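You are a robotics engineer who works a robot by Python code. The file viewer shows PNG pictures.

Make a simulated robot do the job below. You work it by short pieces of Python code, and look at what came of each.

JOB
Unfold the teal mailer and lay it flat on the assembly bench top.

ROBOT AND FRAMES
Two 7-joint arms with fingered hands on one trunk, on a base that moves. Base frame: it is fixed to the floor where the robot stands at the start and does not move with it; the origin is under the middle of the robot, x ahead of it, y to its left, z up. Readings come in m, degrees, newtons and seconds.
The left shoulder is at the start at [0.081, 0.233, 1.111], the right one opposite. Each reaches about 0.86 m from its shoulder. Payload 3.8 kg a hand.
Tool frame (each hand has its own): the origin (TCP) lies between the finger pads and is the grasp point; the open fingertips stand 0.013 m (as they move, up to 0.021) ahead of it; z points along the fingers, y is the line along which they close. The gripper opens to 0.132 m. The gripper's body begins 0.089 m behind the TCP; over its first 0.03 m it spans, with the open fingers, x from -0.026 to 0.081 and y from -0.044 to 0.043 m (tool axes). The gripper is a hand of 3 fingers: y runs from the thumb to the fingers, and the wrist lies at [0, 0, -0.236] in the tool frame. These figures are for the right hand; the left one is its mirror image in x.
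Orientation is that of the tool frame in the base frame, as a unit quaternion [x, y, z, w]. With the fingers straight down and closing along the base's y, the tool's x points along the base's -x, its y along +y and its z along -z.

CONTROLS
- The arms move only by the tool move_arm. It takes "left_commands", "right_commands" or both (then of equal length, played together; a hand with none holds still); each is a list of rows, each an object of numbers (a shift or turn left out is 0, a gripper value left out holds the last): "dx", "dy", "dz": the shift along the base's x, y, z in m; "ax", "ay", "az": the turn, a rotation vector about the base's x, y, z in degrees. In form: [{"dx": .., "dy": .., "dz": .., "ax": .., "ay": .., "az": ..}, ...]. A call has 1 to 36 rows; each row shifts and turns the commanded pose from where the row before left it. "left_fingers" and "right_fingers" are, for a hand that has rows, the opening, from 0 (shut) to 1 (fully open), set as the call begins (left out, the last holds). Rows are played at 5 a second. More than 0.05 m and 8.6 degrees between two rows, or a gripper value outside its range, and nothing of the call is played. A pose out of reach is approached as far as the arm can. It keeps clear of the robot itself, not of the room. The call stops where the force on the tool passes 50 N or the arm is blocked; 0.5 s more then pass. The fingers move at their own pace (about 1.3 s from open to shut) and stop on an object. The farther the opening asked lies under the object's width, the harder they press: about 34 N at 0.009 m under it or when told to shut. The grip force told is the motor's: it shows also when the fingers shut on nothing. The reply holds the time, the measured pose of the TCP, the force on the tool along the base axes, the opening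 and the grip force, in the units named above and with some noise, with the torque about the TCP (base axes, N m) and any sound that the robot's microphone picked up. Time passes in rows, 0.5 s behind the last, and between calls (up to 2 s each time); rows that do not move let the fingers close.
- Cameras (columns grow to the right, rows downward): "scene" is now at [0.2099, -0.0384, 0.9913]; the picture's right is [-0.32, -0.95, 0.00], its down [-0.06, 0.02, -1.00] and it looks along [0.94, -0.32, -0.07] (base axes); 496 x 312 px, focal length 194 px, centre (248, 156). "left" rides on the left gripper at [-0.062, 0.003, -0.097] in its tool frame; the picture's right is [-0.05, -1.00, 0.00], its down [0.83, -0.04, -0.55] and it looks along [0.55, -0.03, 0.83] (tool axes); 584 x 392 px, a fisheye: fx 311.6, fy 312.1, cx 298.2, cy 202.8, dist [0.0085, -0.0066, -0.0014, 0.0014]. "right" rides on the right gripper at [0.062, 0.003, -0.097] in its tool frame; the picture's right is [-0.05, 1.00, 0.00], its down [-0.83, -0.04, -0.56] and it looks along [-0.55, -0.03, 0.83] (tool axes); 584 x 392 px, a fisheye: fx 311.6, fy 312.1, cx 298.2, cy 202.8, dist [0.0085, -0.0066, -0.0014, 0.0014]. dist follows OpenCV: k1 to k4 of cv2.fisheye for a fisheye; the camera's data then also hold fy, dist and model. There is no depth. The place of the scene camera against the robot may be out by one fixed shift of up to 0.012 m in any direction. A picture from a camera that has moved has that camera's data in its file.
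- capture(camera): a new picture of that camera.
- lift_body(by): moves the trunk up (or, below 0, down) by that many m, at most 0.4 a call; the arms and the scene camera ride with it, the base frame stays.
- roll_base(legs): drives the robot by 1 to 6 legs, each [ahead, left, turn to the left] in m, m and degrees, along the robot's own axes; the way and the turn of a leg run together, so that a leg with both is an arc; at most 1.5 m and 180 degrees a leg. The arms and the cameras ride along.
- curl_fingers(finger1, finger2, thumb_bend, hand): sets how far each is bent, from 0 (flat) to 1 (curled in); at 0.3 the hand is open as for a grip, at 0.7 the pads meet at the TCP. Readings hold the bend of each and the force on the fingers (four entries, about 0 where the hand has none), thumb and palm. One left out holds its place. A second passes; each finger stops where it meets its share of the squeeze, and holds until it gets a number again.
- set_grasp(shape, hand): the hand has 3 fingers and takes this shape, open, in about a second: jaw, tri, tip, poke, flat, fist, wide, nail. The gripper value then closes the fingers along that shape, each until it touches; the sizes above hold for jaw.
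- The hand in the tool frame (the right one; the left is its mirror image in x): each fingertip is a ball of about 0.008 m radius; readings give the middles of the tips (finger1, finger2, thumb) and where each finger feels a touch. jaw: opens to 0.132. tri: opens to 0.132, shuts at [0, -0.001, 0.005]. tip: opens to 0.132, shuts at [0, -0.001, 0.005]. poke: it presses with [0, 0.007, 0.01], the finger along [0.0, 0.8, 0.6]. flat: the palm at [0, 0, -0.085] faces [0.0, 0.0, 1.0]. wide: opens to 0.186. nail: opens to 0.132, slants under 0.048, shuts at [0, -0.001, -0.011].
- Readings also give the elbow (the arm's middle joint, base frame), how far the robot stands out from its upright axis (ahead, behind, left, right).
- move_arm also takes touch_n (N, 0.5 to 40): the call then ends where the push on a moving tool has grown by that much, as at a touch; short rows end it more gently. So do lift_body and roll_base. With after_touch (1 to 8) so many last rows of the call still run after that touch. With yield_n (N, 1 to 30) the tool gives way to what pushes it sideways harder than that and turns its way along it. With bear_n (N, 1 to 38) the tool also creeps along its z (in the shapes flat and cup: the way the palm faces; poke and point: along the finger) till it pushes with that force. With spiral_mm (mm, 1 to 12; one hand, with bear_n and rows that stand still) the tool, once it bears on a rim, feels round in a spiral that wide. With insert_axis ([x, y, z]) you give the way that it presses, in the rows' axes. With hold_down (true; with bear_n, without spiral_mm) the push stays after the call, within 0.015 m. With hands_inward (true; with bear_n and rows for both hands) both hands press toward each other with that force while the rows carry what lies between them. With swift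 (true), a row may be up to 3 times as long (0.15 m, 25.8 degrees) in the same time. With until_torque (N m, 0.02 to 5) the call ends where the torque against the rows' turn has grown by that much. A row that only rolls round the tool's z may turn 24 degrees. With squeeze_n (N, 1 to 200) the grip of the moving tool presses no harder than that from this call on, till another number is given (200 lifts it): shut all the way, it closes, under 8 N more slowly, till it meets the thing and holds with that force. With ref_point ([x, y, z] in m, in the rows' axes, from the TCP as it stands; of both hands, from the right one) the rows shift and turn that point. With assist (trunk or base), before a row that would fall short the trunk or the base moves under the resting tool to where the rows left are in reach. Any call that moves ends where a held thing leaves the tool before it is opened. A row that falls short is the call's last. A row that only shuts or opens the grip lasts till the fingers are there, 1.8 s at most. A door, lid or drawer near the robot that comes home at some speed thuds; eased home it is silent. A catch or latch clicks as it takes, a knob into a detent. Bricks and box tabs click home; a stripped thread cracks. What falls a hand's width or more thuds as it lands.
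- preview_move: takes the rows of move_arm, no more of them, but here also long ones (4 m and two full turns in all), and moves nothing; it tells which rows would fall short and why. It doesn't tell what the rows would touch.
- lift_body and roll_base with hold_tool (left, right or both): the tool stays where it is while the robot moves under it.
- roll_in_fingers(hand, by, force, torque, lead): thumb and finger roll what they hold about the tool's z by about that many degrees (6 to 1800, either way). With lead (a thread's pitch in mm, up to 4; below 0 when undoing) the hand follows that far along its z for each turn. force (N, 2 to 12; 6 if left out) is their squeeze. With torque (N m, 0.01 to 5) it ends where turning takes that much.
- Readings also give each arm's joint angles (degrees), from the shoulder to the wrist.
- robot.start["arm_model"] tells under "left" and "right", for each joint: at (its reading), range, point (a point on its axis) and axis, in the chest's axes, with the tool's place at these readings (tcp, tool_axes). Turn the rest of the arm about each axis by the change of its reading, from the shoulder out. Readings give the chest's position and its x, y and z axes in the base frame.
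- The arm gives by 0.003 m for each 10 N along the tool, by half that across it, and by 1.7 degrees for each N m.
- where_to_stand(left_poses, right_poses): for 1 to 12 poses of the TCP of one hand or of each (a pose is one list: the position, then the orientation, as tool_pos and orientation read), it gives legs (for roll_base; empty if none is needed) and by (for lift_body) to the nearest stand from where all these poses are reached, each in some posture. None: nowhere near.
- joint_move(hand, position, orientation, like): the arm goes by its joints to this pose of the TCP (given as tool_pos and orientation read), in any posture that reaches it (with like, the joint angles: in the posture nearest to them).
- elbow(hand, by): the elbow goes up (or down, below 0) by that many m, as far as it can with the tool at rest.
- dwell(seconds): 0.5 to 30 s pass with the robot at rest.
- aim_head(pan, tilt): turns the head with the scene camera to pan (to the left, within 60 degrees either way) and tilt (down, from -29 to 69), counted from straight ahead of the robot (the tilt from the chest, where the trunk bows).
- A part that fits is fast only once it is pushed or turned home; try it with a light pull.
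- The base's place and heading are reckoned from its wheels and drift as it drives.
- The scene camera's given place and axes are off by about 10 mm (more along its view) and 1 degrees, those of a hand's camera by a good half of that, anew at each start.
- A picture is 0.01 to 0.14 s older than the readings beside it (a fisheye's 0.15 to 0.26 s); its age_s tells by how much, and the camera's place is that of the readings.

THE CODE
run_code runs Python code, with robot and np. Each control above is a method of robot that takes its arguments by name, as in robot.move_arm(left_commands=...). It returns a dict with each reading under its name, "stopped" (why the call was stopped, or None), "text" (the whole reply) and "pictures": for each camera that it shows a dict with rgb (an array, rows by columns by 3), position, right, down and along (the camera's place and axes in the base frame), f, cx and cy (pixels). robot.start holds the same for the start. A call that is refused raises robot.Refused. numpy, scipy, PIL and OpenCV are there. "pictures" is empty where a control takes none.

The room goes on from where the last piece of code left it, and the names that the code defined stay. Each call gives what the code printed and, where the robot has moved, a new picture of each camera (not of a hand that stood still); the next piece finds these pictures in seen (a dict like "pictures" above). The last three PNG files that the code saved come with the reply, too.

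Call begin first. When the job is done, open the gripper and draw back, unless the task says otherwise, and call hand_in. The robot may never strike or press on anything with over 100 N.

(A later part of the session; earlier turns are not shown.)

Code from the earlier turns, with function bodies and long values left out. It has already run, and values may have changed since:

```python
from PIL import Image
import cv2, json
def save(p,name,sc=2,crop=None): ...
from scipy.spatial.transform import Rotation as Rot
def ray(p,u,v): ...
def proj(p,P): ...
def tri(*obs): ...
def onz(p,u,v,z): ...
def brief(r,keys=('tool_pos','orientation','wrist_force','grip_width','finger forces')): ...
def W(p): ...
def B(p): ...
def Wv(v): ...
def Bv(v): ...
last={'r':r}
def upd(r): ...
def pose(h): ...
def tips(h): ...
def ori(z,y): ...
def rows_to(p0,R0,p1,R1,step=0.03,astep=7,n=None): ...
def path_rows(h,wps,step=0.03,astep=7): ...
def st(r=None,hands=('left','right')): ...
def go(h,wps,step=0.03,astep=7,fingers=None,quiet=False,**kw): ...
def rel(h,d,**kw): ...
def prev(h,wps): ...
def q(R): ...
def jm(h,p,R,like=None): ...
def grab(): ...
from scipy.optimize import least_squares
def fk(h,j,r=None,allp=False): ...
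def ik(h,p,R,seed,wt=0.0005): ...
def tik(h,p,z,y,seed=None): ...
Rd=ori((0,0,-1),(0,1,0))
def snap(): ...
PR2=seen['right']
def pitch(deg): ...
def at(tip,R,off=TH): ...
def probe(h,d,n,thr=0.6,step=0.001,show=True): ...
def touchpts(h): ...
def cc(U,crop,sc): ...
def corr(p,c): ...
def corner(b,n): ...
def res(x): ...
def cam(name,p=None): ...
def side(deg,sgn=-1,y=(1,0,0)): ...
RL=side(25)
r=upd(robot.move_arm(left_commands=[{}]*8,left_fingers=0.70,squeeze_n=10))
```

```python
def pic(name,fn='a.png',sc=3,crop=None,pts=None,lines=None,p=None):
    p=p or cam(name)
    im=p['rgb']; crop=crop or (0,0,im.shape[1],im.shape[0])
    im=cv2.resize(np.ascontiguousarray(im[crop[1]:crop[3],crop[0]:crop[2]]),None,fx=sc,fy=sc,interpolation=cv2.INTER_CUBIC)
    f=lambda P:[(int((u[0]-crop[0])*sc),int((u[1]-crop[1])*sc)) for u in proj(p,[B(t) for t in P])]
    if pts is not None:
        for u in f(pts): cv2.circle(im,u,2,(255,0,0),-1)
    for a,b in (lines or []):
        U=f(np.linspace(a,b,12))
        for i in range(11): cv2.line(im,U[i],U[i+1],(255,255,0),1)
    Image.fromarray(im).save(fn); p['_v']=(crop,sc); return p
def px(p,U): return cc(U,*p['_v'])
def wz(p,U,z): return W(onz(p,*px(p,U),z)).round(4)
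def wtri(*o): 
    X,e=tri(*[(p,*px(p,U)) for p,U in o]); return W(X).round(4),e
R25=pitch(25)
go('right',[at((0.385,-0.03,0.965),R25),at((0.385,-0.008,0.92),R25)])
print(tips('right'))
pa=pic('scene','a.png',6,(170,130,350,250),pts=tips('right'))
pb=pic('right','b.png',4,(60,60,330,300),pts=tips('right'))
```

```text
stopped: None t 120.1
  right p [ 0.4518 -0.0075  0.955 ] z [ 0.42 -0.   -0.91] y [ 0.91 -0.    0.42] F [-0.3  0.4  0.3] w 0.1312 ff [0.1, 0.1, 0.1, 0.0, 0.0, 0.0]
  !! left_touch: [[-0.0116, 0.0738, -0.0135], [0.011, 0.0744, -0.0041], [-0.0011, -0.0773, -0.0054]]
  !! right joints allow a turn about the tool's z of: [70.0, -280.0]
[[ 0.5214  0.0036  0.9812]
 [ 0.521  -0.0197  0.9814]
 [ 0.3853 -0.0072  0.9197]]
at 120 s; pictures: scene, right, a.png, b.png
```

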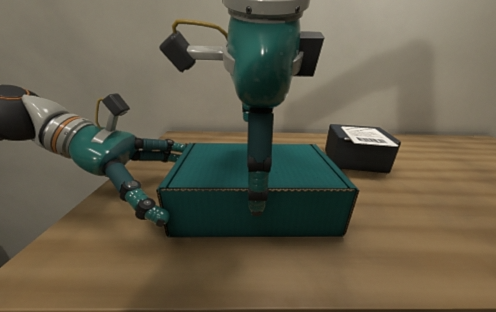

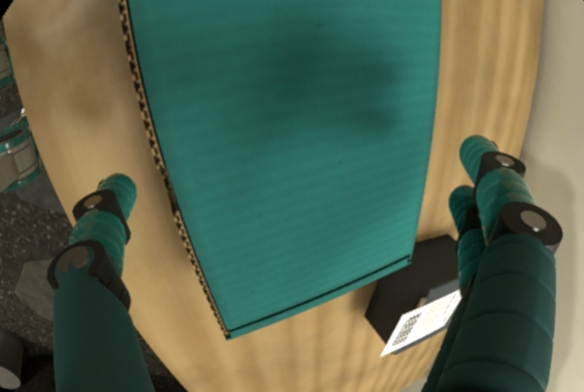

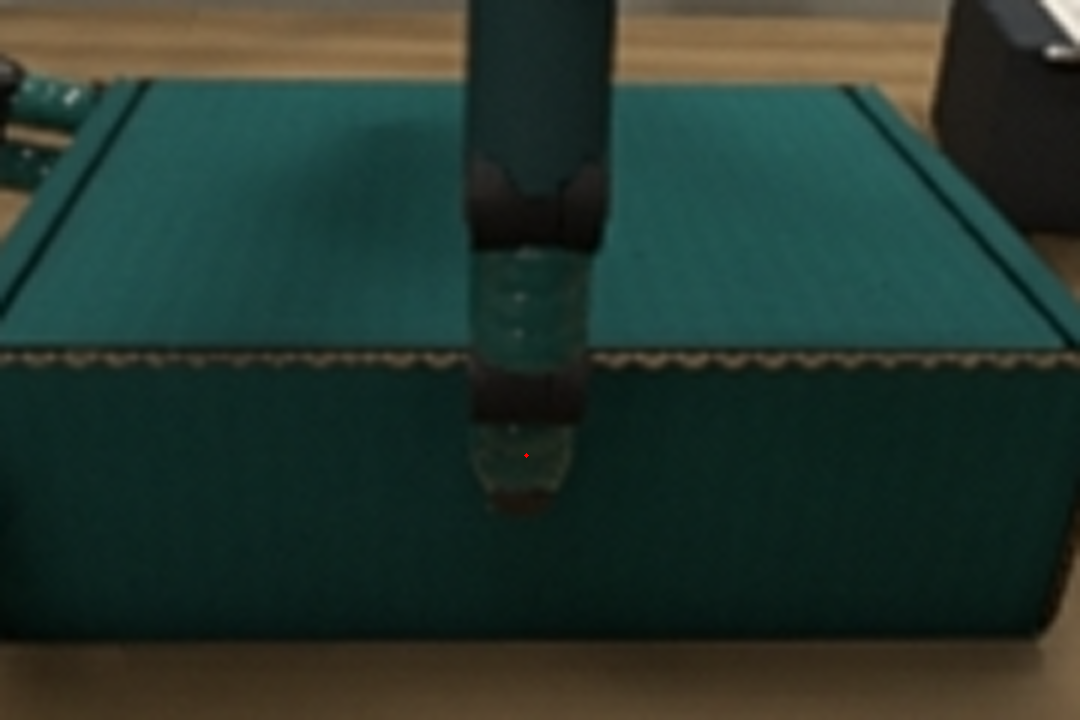

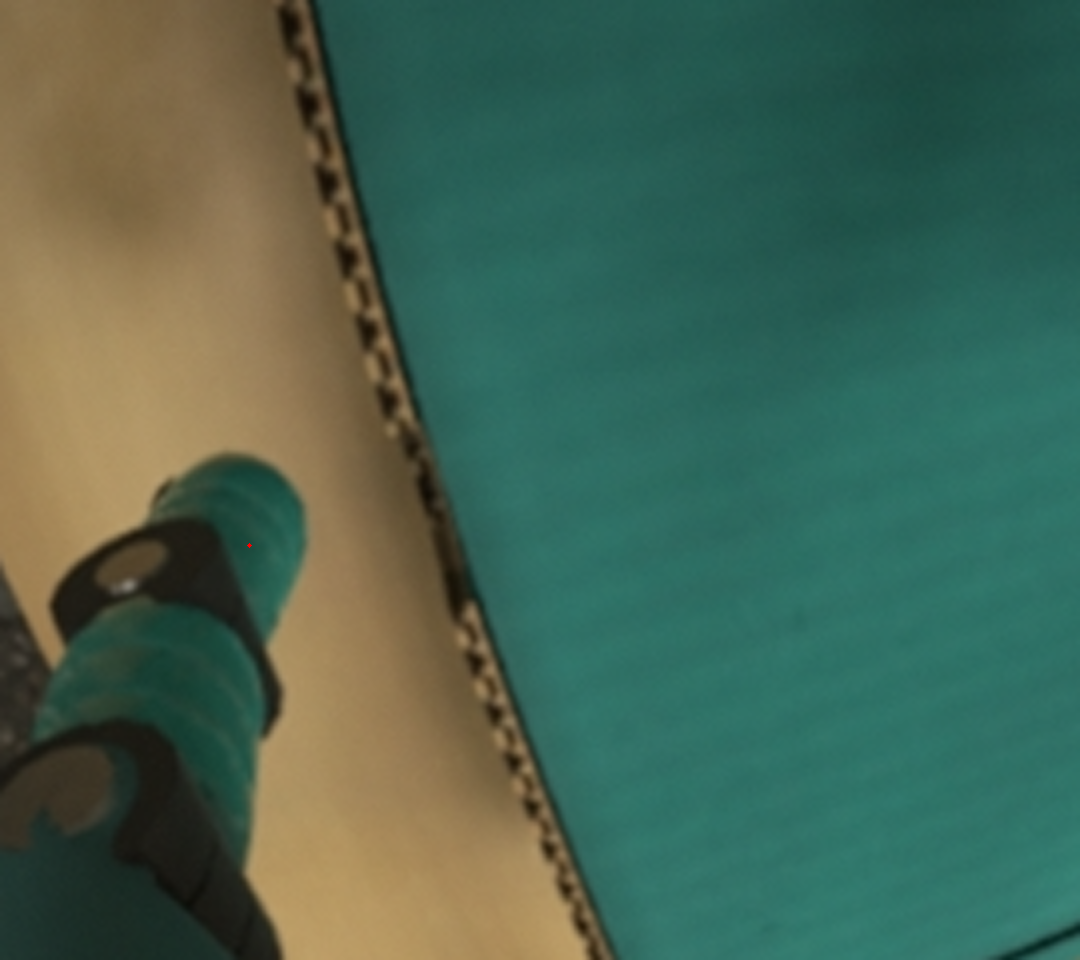

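```python
print(wz(pb,(403,430),0.924),wz(pb,(462,605),0.924))
go('right',[at((0.394,-0.009,0.9205),R25)],step=0.005)
r=probe('right',(1,0,0),18,thr=0.8); print(touchpts('right'))
for i in range(3):
    r=probe('right',(1,0,0),1,thr=9); print(touchpts('right'))
pb=pic('right','b.png',4,(60,60,330,300),pts=tips('right'))
```

```text
[0.4058 0.0024 0.924 ] [ 0.4065 -0.0195  0.924 ]
stopped: None t 121.0
  right p [ 0.4604 -0.0083  0.9554] z [ 0.42  0.   -0.91] y [0.91 0.   0.42] F [-0.1 -0.1 -0.6] w 0.1312 ff [0.0, 0.1, 0.0, 0.1, 0.1, 0.0]
  !! left_touch: [[-0.0117, 0.074, -0.0139], [0.0104, 0.0732, -0.0045], [-0.0014, -0.0773, -0.0049]]
  !! right joints allow a turn about the tool's z of: [70.0, -280.0]
probe 8 tips [[0.5382, 0.0015, 0.9808], [0.5379, -0.0218, 0.981], [0.4017, -0.01, 0.9192]]
stopped: None t 124.9
  right p [ 0.4687 -0.0097  0.9546] z [ 0.42 -0.   -0.91] y [ 0.91 -0.    0.42] F [-0.9 -0.5  0.9] w 0.1312 ff [0.0, 0.0, 0.0, 0.0, 1.2, 0.0]
  !! left_touch: [[-0.0124, 0.0742, -0.0136], [0.0119, 0.0739, -0.0046], [-0.0012, -0.0775, -0.0046]]
  !! right_touch: [-, -, [0.003, -0.0733, 0.01]]
  !! right joints allow a turn about the tool's z of: [70.0, -270.0]
[None, None, [0.4065, -0.0067, 0.9146]]
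probe 0 tips [[0.5395, 0.0013, 0.9834], [0.5392, -0.022, 0.9837], [0.403, -0.0103, 0.9218]]
stopped: None t 125.6
  right p [ 0.47   -0.0099  0.9572] z [ 0.42 -0.   -0.91] y [0.91 0.   0.42] F [-0.4 -0.3  0.9] w 0.1315 ff [0.0, 0.0, 0.1, 0.0, 1.8, 0.1]
  !! left_touch: [[-0.0115, 0.0737, -0.0142], [0.0119, 0.0739, -0.0045], [-0.001, -0.0766, -0.0049]]
  !! right_touch: [-, -, [0.0031, -0.0738, 0.0099]]
  !! right joints allow a turn about the tool's z of: [70.0, -270.0]
[None, None, [0.4073, -0.0069, 0.917]]
probe 0 tips [[0.5409, 0.001, 0.9807], [0.5405, -0.0223, 0.9808], [0.4039, -0.0105, 0.9199]]
stopped: None t 126.2
  right p [ 0.4712 -0.0102  0.9549] z [ 0.42  0.   -0.91] y [ 0.91 -0.    0.42] F [-2.5 -0.1  1.2] w 0.1315 ff [0.0, 0.0, 0.0, 0.0, 2.6, 0.0]
  !! left_touch: [[-0.0124, 0.0739, -0.0141], [0.0113, 0.0739, -0.0038], [-0.0012, -0.0762, -0.0044]]
  !! right_touch: [-, -, [0.0027, -0.0734, 0.0105]]
  !! right joints allow a turn about the tool's z of: [70.0, -270.0]
[None, None, [0.4088, -0.0074, 0.9148]]
probe 0 tips [[0.541, 0.001, 0.981], [0.5407, -0.0223, 0.9812], [0.4043, -0.0108, 0.9196]]
stopped: None t 126.8
  right p [ 0.4714 -0.0103  0.9549] z [ 0.42  0.   -0.91] y [0.91 0.   0.42] F [-2.6 -0.7  0.8] w 0.1314 ff [0.1, 0.0, 0.0, 0.1, 2.8, 0.0]
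  !! left_touch: [[-0.0117, 0.0741, -0.0155], [0.0114, 0.0743, -0.0041], [-0.0014, -0.0762, -0.0046]]
  !! right_touch: [-, -, [0.0034, -0.0732, 0.0094]]
  !! right joints allow a turn about the tool's z of: [70.0, -270.0]
[None, None, [0.4089, -0.007, 0.9156]]
at 127 s; pictures: scene, right, b.png
```

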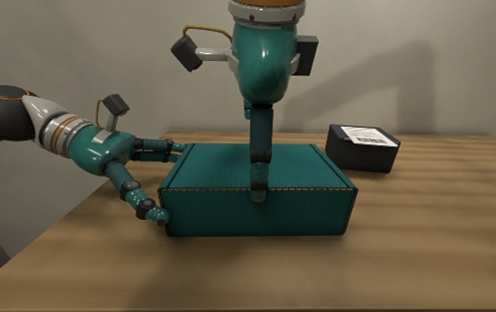

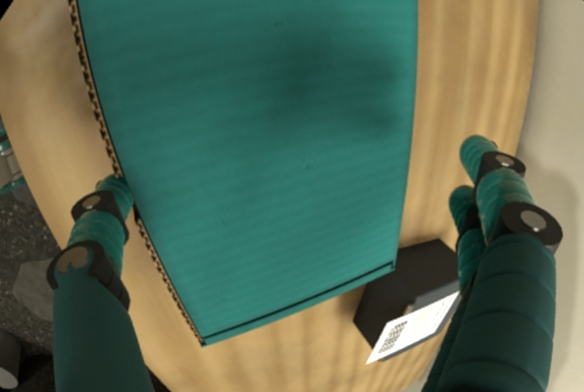

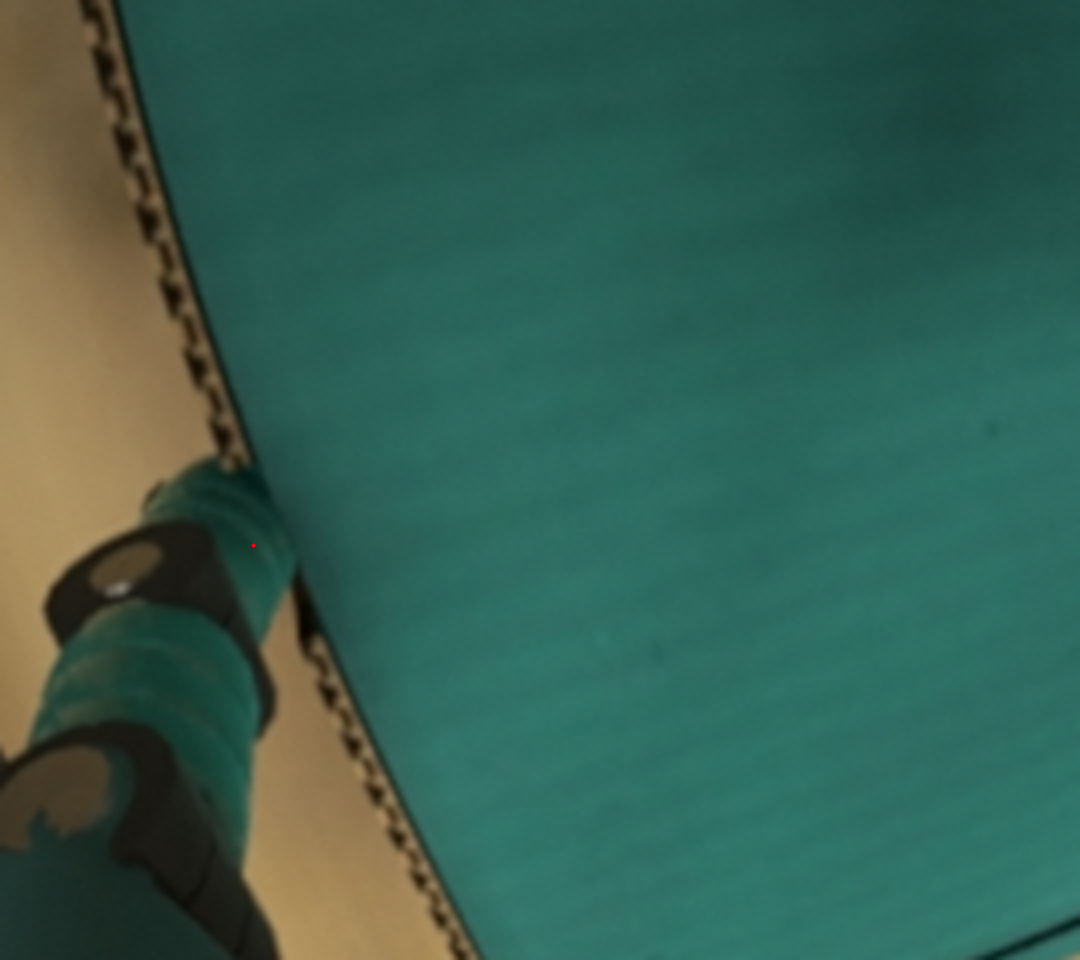

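```python
def nudge(h,d,n=1,still=1,show=True,**kw):
    v=Bv(np.array(d,float))/n
    r=upd(robot.move_arm(**{h+'_commands':[dict(dx=v[0],dy=v[1],dz=v[2])]*n+[{}]*still},**kw))
    if show: line()
    return r
def line(hs=('right','left')):
    r=last['r']
    if r['stopped']: print('STOP',r['stopped'])
    for h in hs: print(' ',h[0],'thumb',tips(h)[2],'F',Wv(r[h+'_wrist_force']).round(1),'ff',np.array(r[h+'_finger forces'])[[0,1,4,5]],'touch',touchpts(h))
    for l in r['text'].split('\n'):
        if any(w in l.lower() for w in('sound','heard','click','thud','crack','short','microph')): print('  !!',l)
nudge('right',(0,-0.0015,0.0025),still=2)
nudge('right',(0.0015,0,0),still=2)
nudge('right',(0.0015,0,0),still=2)
pb=pic('right','b.png',4,(60,60,330,300),pts=tips('right'))
```

```text
r thumb [ 0.4043 -0.0106  0.9227] F [-1.7  0.5 -0.6] ff [0.  0.1 2.3 0. ] touch [None, None, [0.4115, -0.0108, 0.9216]]
  l thumb [0.3981 0.104  0.891 ] F [2.  0.6 0.3] ff [6.4 4.4 8.2 0.1] touch [[0.5552, 0.1128, 0.9074], [0.5544, 0.1119, 0.8824], [0.4047, 0.1056, 0.8931]]
  r thumb [ 0.4082 -0.0095  0.9235] F [-2.3 -1.  -1.5] ff [0.  0.  2.4 0. ] touch [None, None, [0.4137, -0.0099, 0.923]]
  l thumb [0.3982 0.1042 0.8911] F [2.4 1.1 1.8] ff [6.4 4.3 7.5 0. ] touch [[0.5552, 0.1125, 0.9069], [0.5552, 0.1123, 0.8813], [0.4056, 0.1045, 0.8925]]
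  r thumb [ 0.4084 -0.0107  0.9237] F [-2.9 -1.2 -1. ] ff [0.  0.1 3.3 0. ] touch [None, None, [0.4143, -0.0098, 0.9225]]
  l thumb [0.3984 0.1044 0.8911] F [2.6 1.6 0.6] ff [6.6 4.5 7.4 0. ] touch [[0.5562, 0.1135, 0.907], [0.5572, 0.1126, 0.8806], [0.4043, 0.1046, 0.8928]]
at 129 s; pictures: scene, right, b.png
```

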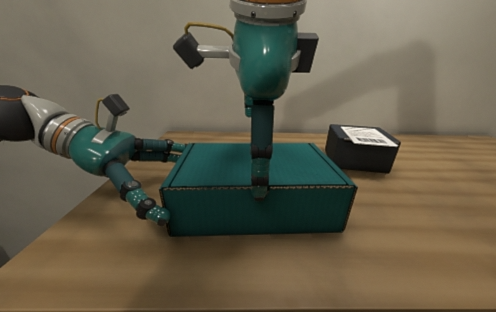

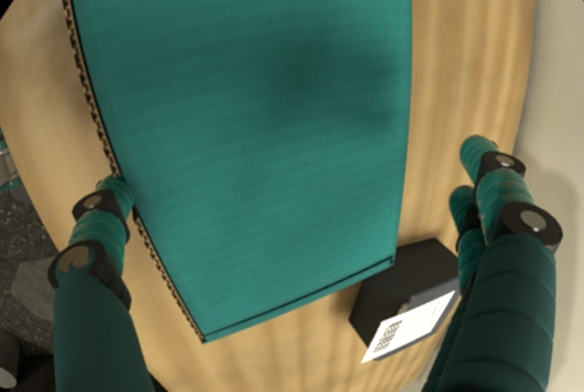

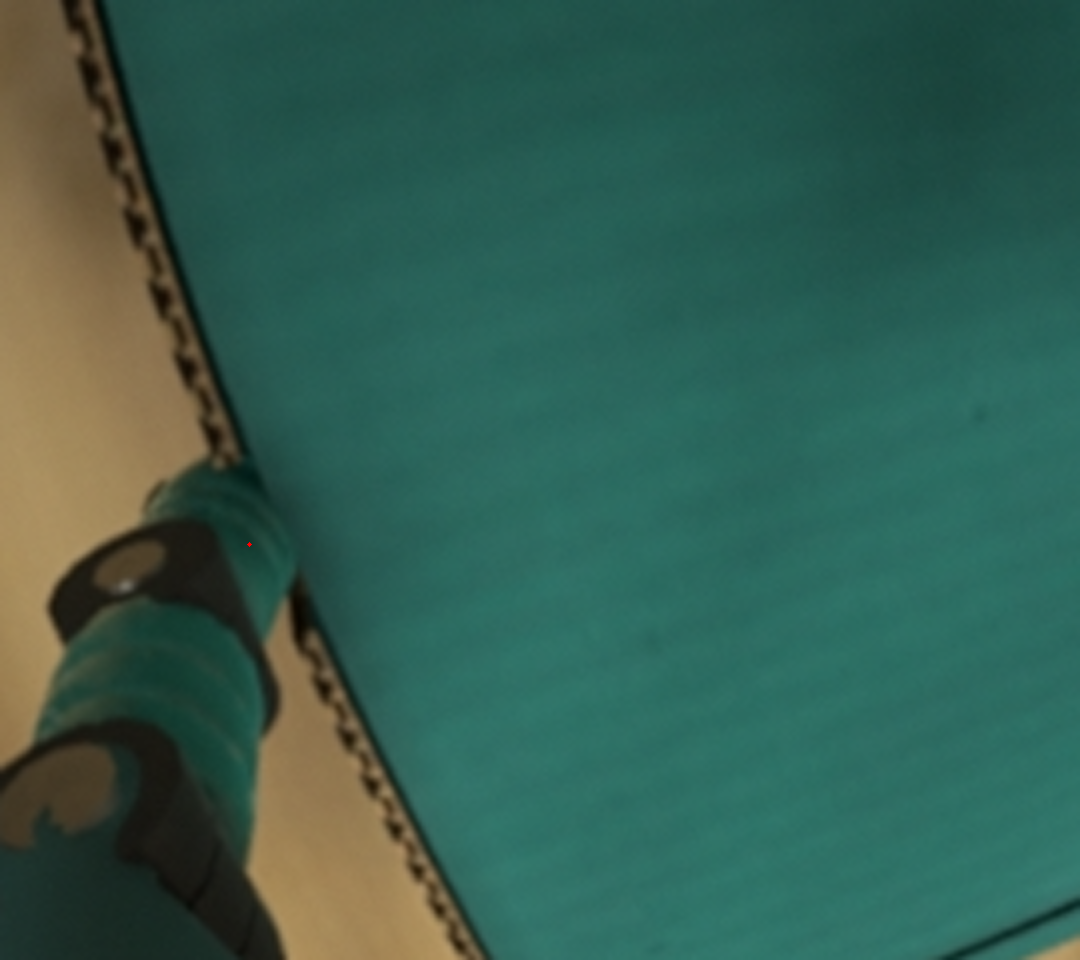

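```python
for i in range(3): nudge('right',(0.0006,0,0.0035),n=2,still=2)
pa=pic('scene','a.png',4,(130,110,390,260))
pb=pic('left','b.png',2)
```

```text
r thumb [ 0.4094 -0.0111  0.925 ] F [-3.1 -1.5 -0.6] ff [0.1 0.  3.1 0.1] touch [None, None, [0.416, -0.0108, 0.9245]]
  l thumb [0.3984 0.1042 0.8912] F [3.  0.1 1.2] ff [6.5 4.5 7.  0.1] touch [[0.5556, 0.1124, 0.9067], [0.5558, 0.1122, 0.8806], [0.4052, 0.1045, 0.8924]]
  r thumb [ 0.4118 -0.0121  0.9305] F [-2.2 -1.5 -1.2] ff [0.  0.  3.1 0. ] touch [None, None, [0.4191, -0.0103, 0.9307]]
  l thumb [0.3981 0.1029 0.8922] F [2.9 1.8 0.9] ff [6.8 4.2 6.5 0. ] touch [[0.5557, 0.1102, 0.9071], [0.5544, 0.1092, 0.8817], [0.4038, 0.1014, 0.892]]
  r thumb [ 0.4112 -0.0142  0.9335] F [-3.1 -6.3  1.3] ff [0.1 0.  7.4 0. ] touch [None, None, [0.4141, -0.0088, 0.9315]]
  l thumb [0.4075 0.103  0.89  ] F [3.7 6.4 1.5] ff [4.5 2.2 3.9 0.1] touch [[0.5527, 0.1091, 0.907], [0.5529, 0.1072, 0.881], [0.408, 0.095, 0.8909]]
at 133 s; pictures: scene, right, left, a.png, b.png
```

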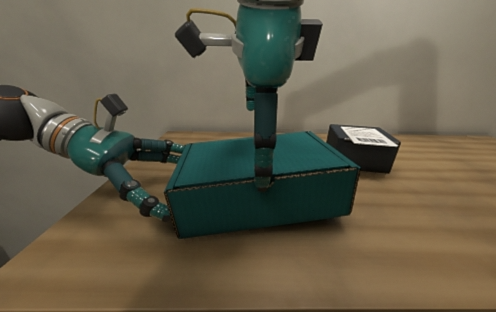

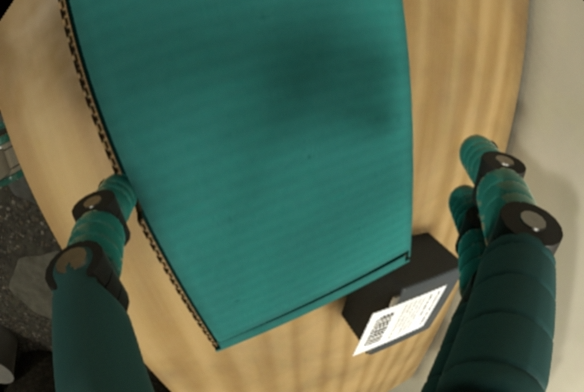

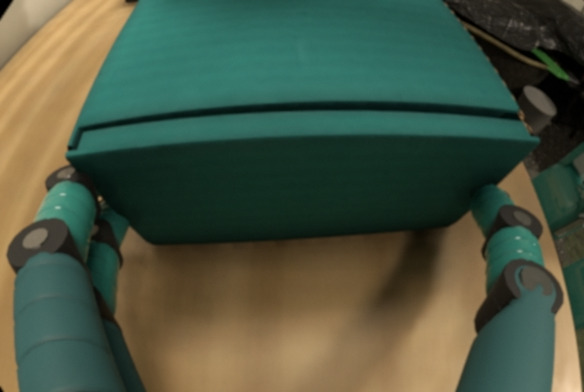

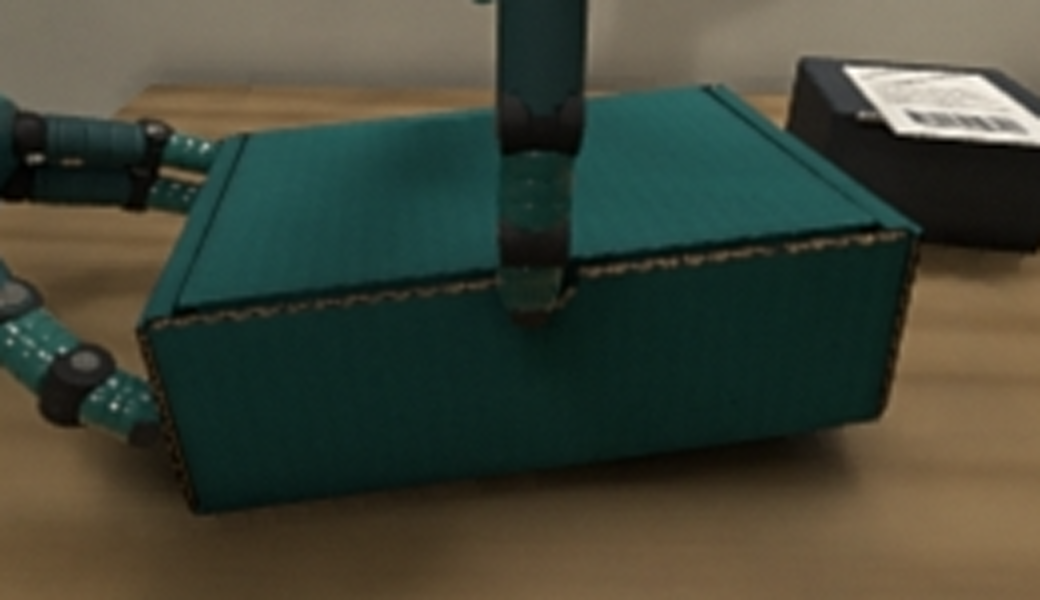

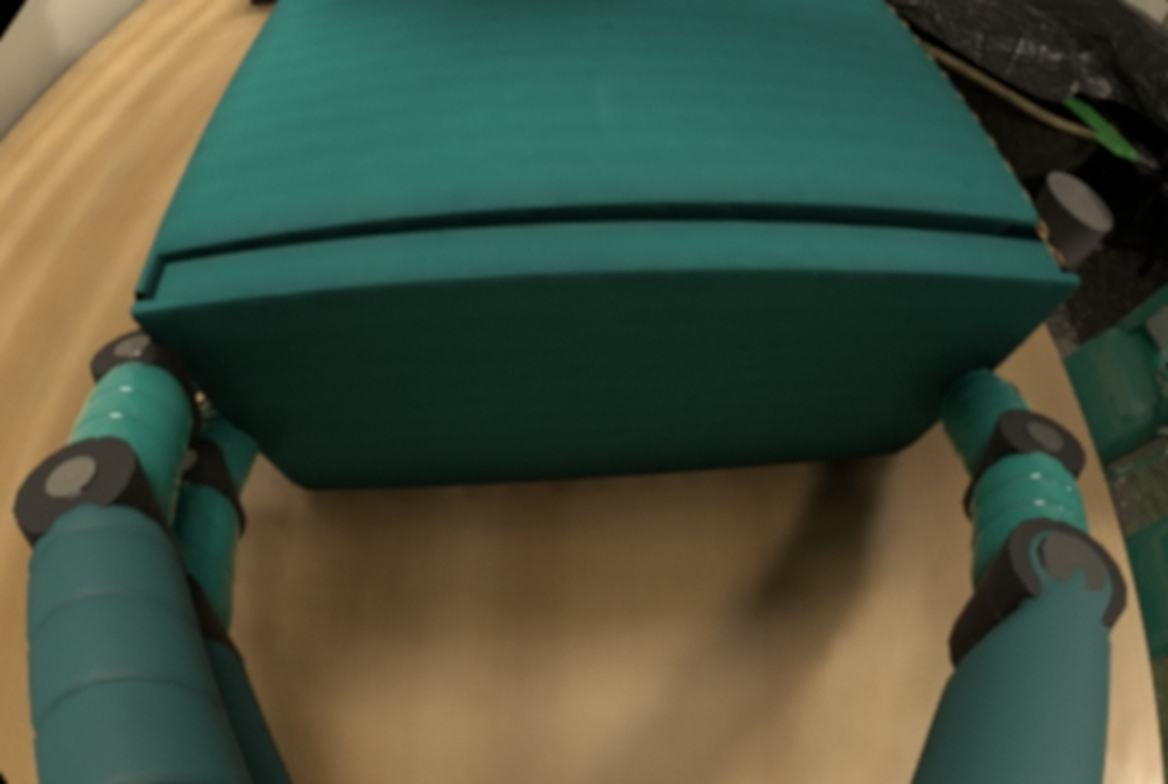

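```python
nudge('right',(-0.002,0.001,-0.008),n=4,still=2)
r=upd(robot.move_arm(left_commands=[{}]*5,left_fingers=1.0)); line()
nudge('right',(-0.02,0,0.003),n=4,still=1)
rel('left',(0,0.04,0.02),step=0.01)
go('right',[at((0.38,-0.03,0.98),R25),((0.42,-0.03,1.05),pitch(10))])
pa=pic('scene','a.png',4,(130,110,390,260))
pb=pic('right','b.png',2)
pc=pic('left','c.png',2)
```

```text
r thumb [ 0.4092 -0.0159  0.9275] F [-2.7 -9.7  3.6] ff [ 0.1  0.1 10.8  0. ] touch [None, None, [0.412, -0.0098, 0.9261]]
  l thumb [0.4078 0.1011 0.8913] F [3.8 8.1 1.8] ff [5.7 3.2 7.3 0.1] touch [[0.5506, 0.1072, 0.9061], [0.5505, 0.1069, 0.881], [0.4062, 0.0952, 0.8909]]
  r thumb [ 0.4082 -0.01    0.9254] F [ 0.4  0.3 -0.6] ff [0. 0. 0. 0.] touch None
  l thumb [0.3792 0.1165 0.8976] F [-0.8  0.4 -0.1] ff [0.1 0.1 0.  0. ] touch None
  r thumb [ 0.3885 -0.0098  0.9294] F [0.8 0.2 0.6] ff [0. 0. 0. 0.] touch None
  l thumb [0.3791 0.1162 0.8976] F [ 0.6 -0.2  0.7] ff [0.  0.1 0.  0. ] touch None
stopped: None t 138.8
  left p [0.48   0.1426 0.911 ] z [ 0.   -0.91 -0.42] y [ 1.    0.01 -0.  ] F [-0.7 -0.5  1. ] w 0.1858 ff [0.1, 0.0, 0.0, 0.1, 0.1, 0.0]
  !! left joints allow a turn about the tool's z of: [10.0, -360.0]
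stopped: None t 140.3
  right p [ 0.4193 -0.0309  1.051 ] z [ 0.17  0.01 -0.98] y [ 0.98 -0.    0.17] F [-0.5 -0.1  0.5] w 0.1311 ff [0.0, 0.1, 0.0, 0.0, 0.1, 0.0]
  !! right joints allow a turn about the tool's z of: [130.0, -250.0]
at 140 s; pictures: scene, right, left, a.png, b.png, c.png
```

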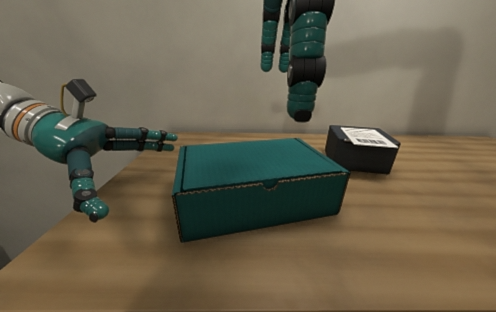

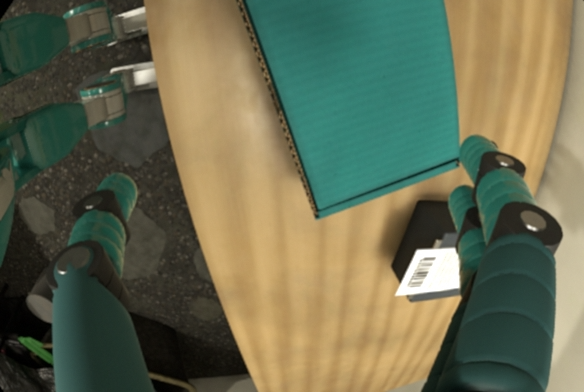

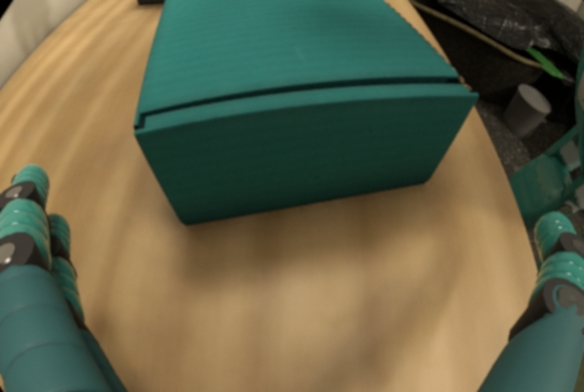

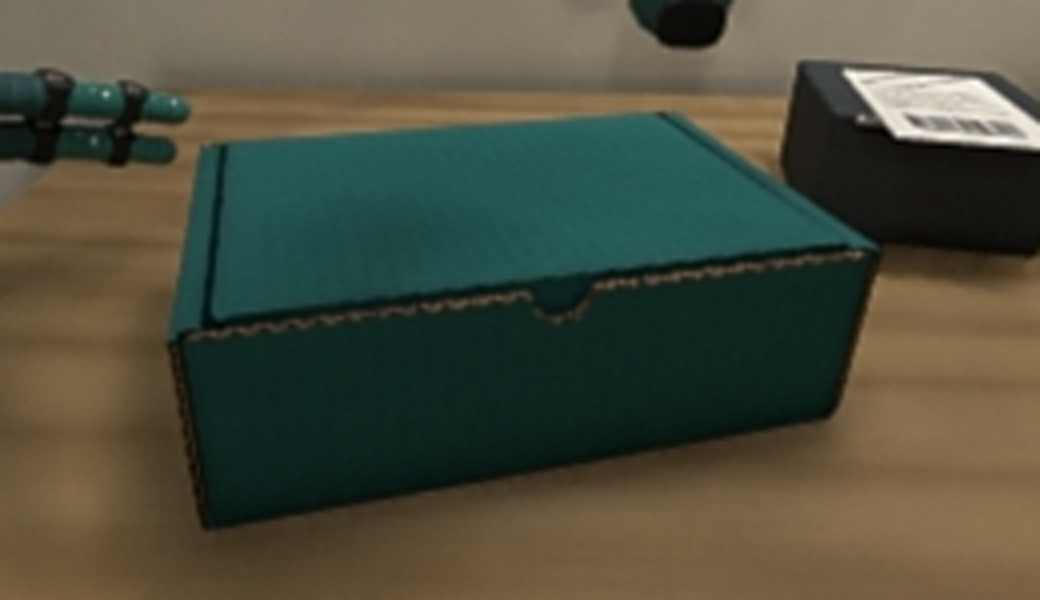

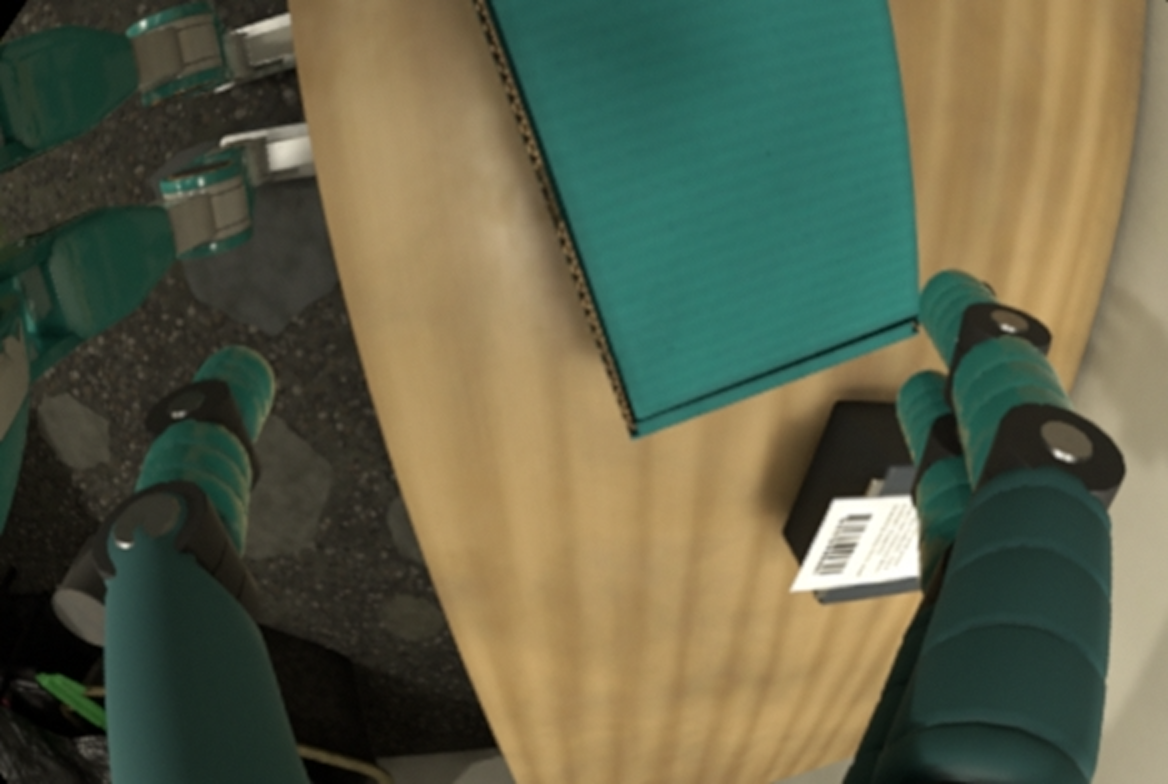

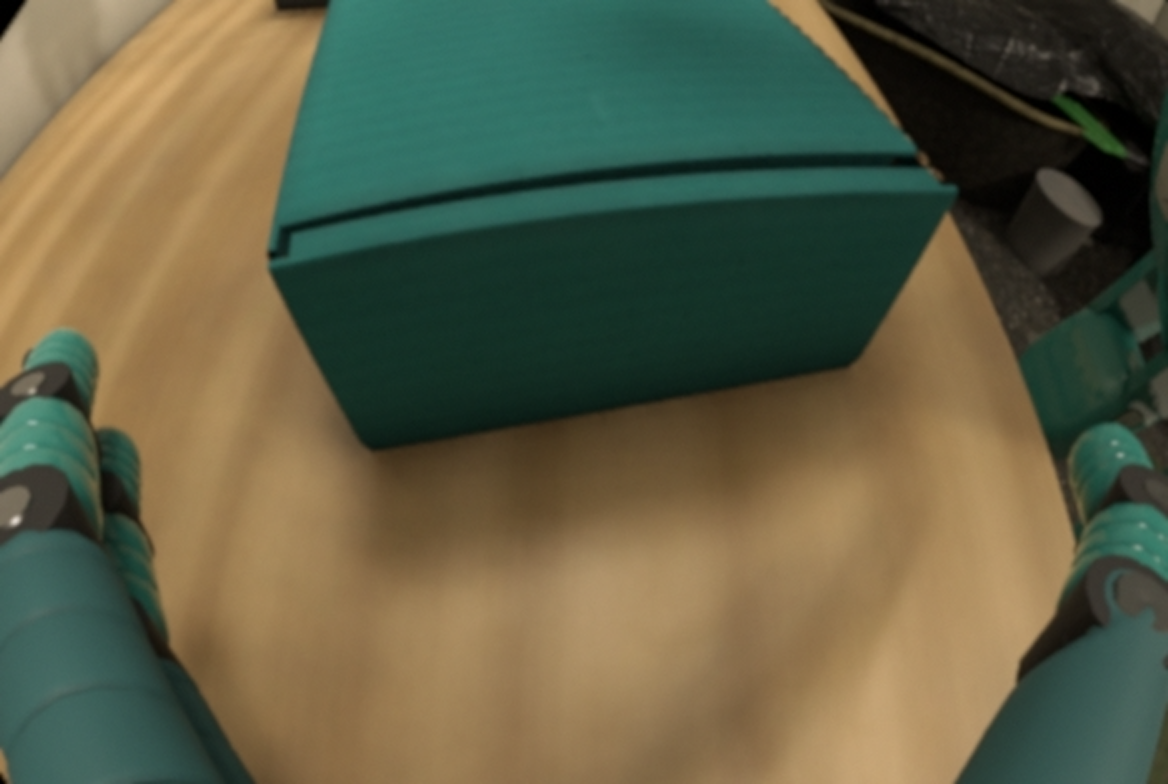

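```python
DIM=[0.1495,0.2342]
def fitbox(obs,x0=(0.48,0,0)):
    def f(x): return np.concatenate([proj(p,B(corner(list(x)+DIM,n)))[0]-np.array(px(p,U)) for p,n,U in obs])
    o=least_squares(f,x0); print('box',o.x[:2],'yaw',np.degrees(o.x[2]).round(1),'res',f(o.x).round(1)); return o.x
bx=fitbox([(pa,'FTL',(167,340)),(pa,'FTR',(882,247)),(pa,'BTL',(203,145)),(pa,'BTR',(674,112)),(pa,'FBL',(205,529)),(pa,'FBR',(833,416)),
 (pb,'FTR',(632,438)),(pb,'BTR',(918,332)),(pc,'BTL',(268,262)),(pc,'FTL',(957,187)),(pc,'BBL',(368,448)),(pc,'FBL',(853,365))])
for n in ['FTL','FTR','BTL','BTR']: print(n,corner(list(bx)+DIM,n))
print('black',wz(pb,(835,402),0.85),wz(pb,(783,535),0.85),wz(pa,(782,170),0.85))
R2=cam('right',PR2);R2['_v']=((0,0),1)
print('bench',[wz(R2,U,0.85).tolist() for U in[(547,25),(457,339),(300,353),(200,352),(0,90)]])
print('black',[wz(R2,U,0.85).tolist() for U in[(164,256),(174,300),(93,243)]])
```

```text
box [ 0.5007 -0.0089] yaw 14.1 res [ 2.3 -0.5  0.4  0.7  1.2  0.   1.5 -0.3  1.1 -0.2  1.5 -0.1  2.4  2.2
 -0.3  2.9 -0.8  1.3  1.2  1.2 -0.1  1.5  1.2  1.2]
FTL [0.3998 0.0866 0.925 ]
FTR [ 0.4567 -0.1406  0.925 ]
BTL [0.5448 0.1229 0.925 ]
BTR [ 0.6017 -0.1043  0.925 ]
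black [ 0.608  -0.1905  0.85  ] [ 0.5857 -0.307   0.85  ] [ 0.7005 -0.2067  0.85  ]
bench [[0.3176, 0.2731, 0.85], [0.8665, 0.2922, 0.85], [0.8574, -0.0171, 0.85], [0.863, -0.2099, 0.85], [0.3372, -0.3735, 0.85]]
black [[0.606, -0.1886, 0.85], [0.7004, -0.2057, 0.85], [0.5835, -0.3033, 0.85]]
at 140 s; pictures: none, as the robot has not moved
```

```python
def yawR(deg): return Rot.from_euler('z',deg,degrees=True).as_matrix()
upd(robot.set_grasp(shape='wide',hand='right')); upd(robot.dwell(seconds=1))
go('left',[((0.48,0.22,0.96),None)],quiet=True)
Y=yawR(14.1); c=np.array([0.5007,-0.0089,0])+Y@np.array([0,-0.035,0])
go('right',[(c+[0,0,0.97],Y@pitch(0)),(c+[0,0,0.935],None)])
go('right',[(c+[0,0,0.917],None)],step=0.005,touch_n=4)
r=upd(robot.move_arm(right_commands=[{}]*10,right_fingers=0.70,squeeze_n=6)); st(r,('right',)); print(tips('right'),touchpts('right'))
```

```text
stopped: None t 145.0
  right p [ 0.51   -0.0444  0.9347] z [ 0.   -0.01 -1.  ] y [ 0.97  0.25 -0.  ] F [ 0.6 -1.   0.4] w 0.1848 ff [0.0, 0.0, 0.1, 0.1, 0.1, 0.0]
  !! right joints allow a turn about the tool's z of: [130.0, -220.0]
stopped: None t 146.2
  right p [ 0.5109 -0.0409  0.9181] z [ 0.   -0.01 -1.  ] y [ 0.97  0.25 -0.  ] F [-0.9  0.  -0.6] w 0.1848 ff [0.0, 0.1, 0.1, 0.0, 0.0, 0.0]
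  !! right joints allow a turn about the tool's z of: [130.0, -220.0]
stopped: None t 149.2
  right p [ 0.5094 -0.0418  0.9174] z [ 0.   -0.01 -1.  ] y [ 0.97  0.25 -0.  ] F [-0.9  0.   2.7] w 0.1496 ff [2.4, 3.8, 0.0, 0.0, 5.8, 0.0]
  !! right_touch: [[0.0116, 0.0746, -0.0059], [-0.012, 0.0749, -0.0064], [0.0003, -0.0758, -0.0057]]
  !! right joints allow a turn about the tool's z of: [130.0, -220.0]
[[ 0.5869 -0.0092  0.9169]
 [ 0.5928 -0.0326  0.9176]
 [ 0.4281 -0.0628  0.9189]] [[0.5787, -0.0119, 0.9231], [0.5849, -0.0347, 0.9238], [0.4359, -0.0604, 0.9232]]
at 149 s; pictures: scene, right, left
```

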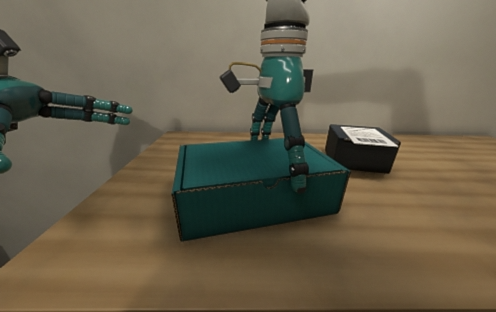

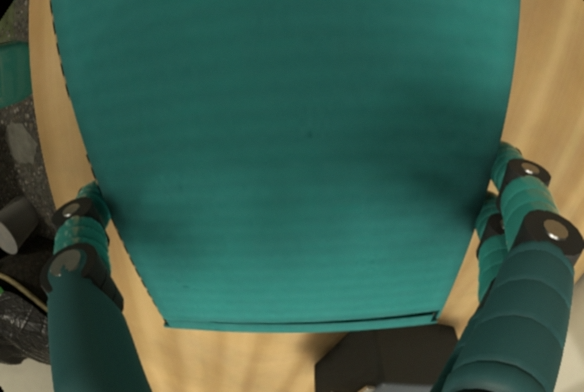

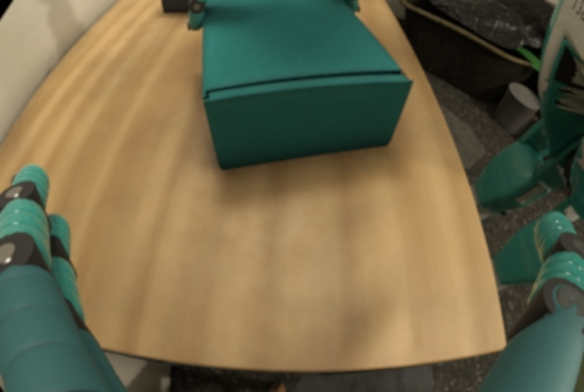

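```python
go('right',[((0.483,-0.031,0.9185),yawR(-0.5)@pitch(0))],step=0.004,astep=2)
r=upd(robot.move_arm(right_commands=[{}]*6,right_fingers=1.0))
rel('right',(0,0,0.06))
go('right',[((0.42,0.0,1.05),Rd)])
pa=pic('scene','a.png',4,(130,110,390,260))
pb=pic('right','b.png',3,(120,50,470,300))
pc=pic('left','c.png',4,(160,0,460,200))
```

```text
stopped: None t 151.1
  right p [ 0.4833 -0.0315  0.92  ] z [-0. -0. -1.] y [ 1.   -0.01 -0.  ] F [ 0.2 -1.   0.2] w 0.1496 ff [2.4, 3.6, 0.1, 0.0, 5.8, 0.0]
  !! right_touch: [[0.012, 0.075, -0.0046], [-0.012, 0.0747, -0.0046], [-0.0004, -0.0744, -0.0045]]
  !! right joints allow a turn about the tool's z of: [130.0, -240.0]
stopped: None t 154.4
  right p [ 0.4803 -0.0312  0.9786] z [ 0.  0. -1.] y [ 1.   -0.01  0.  ] F [ 1.  -0.6  0. ] w 0.1851 ff [0.1, 0.1, 0.0, 0.1, 0.1, 0.0]
  !! right joints allow a turn about the tool's z of: [130.0, -240.0]
stopped: None t 157.4
  right p [0.4221 0.0008 1.049 ] z [ 0.  0. -1.] y [-0.01  1.    0.  ] F [1.  0.2 0.1] w 0.1851 ff [0.1, 0.0, 0.0, 0.0, 0.0, 0.0]
  !! right joints allow a turn about the tool's z of: [220.0, -160.0]
at 157 s; pictures: scene, right, a.png, b.png, c.png
```

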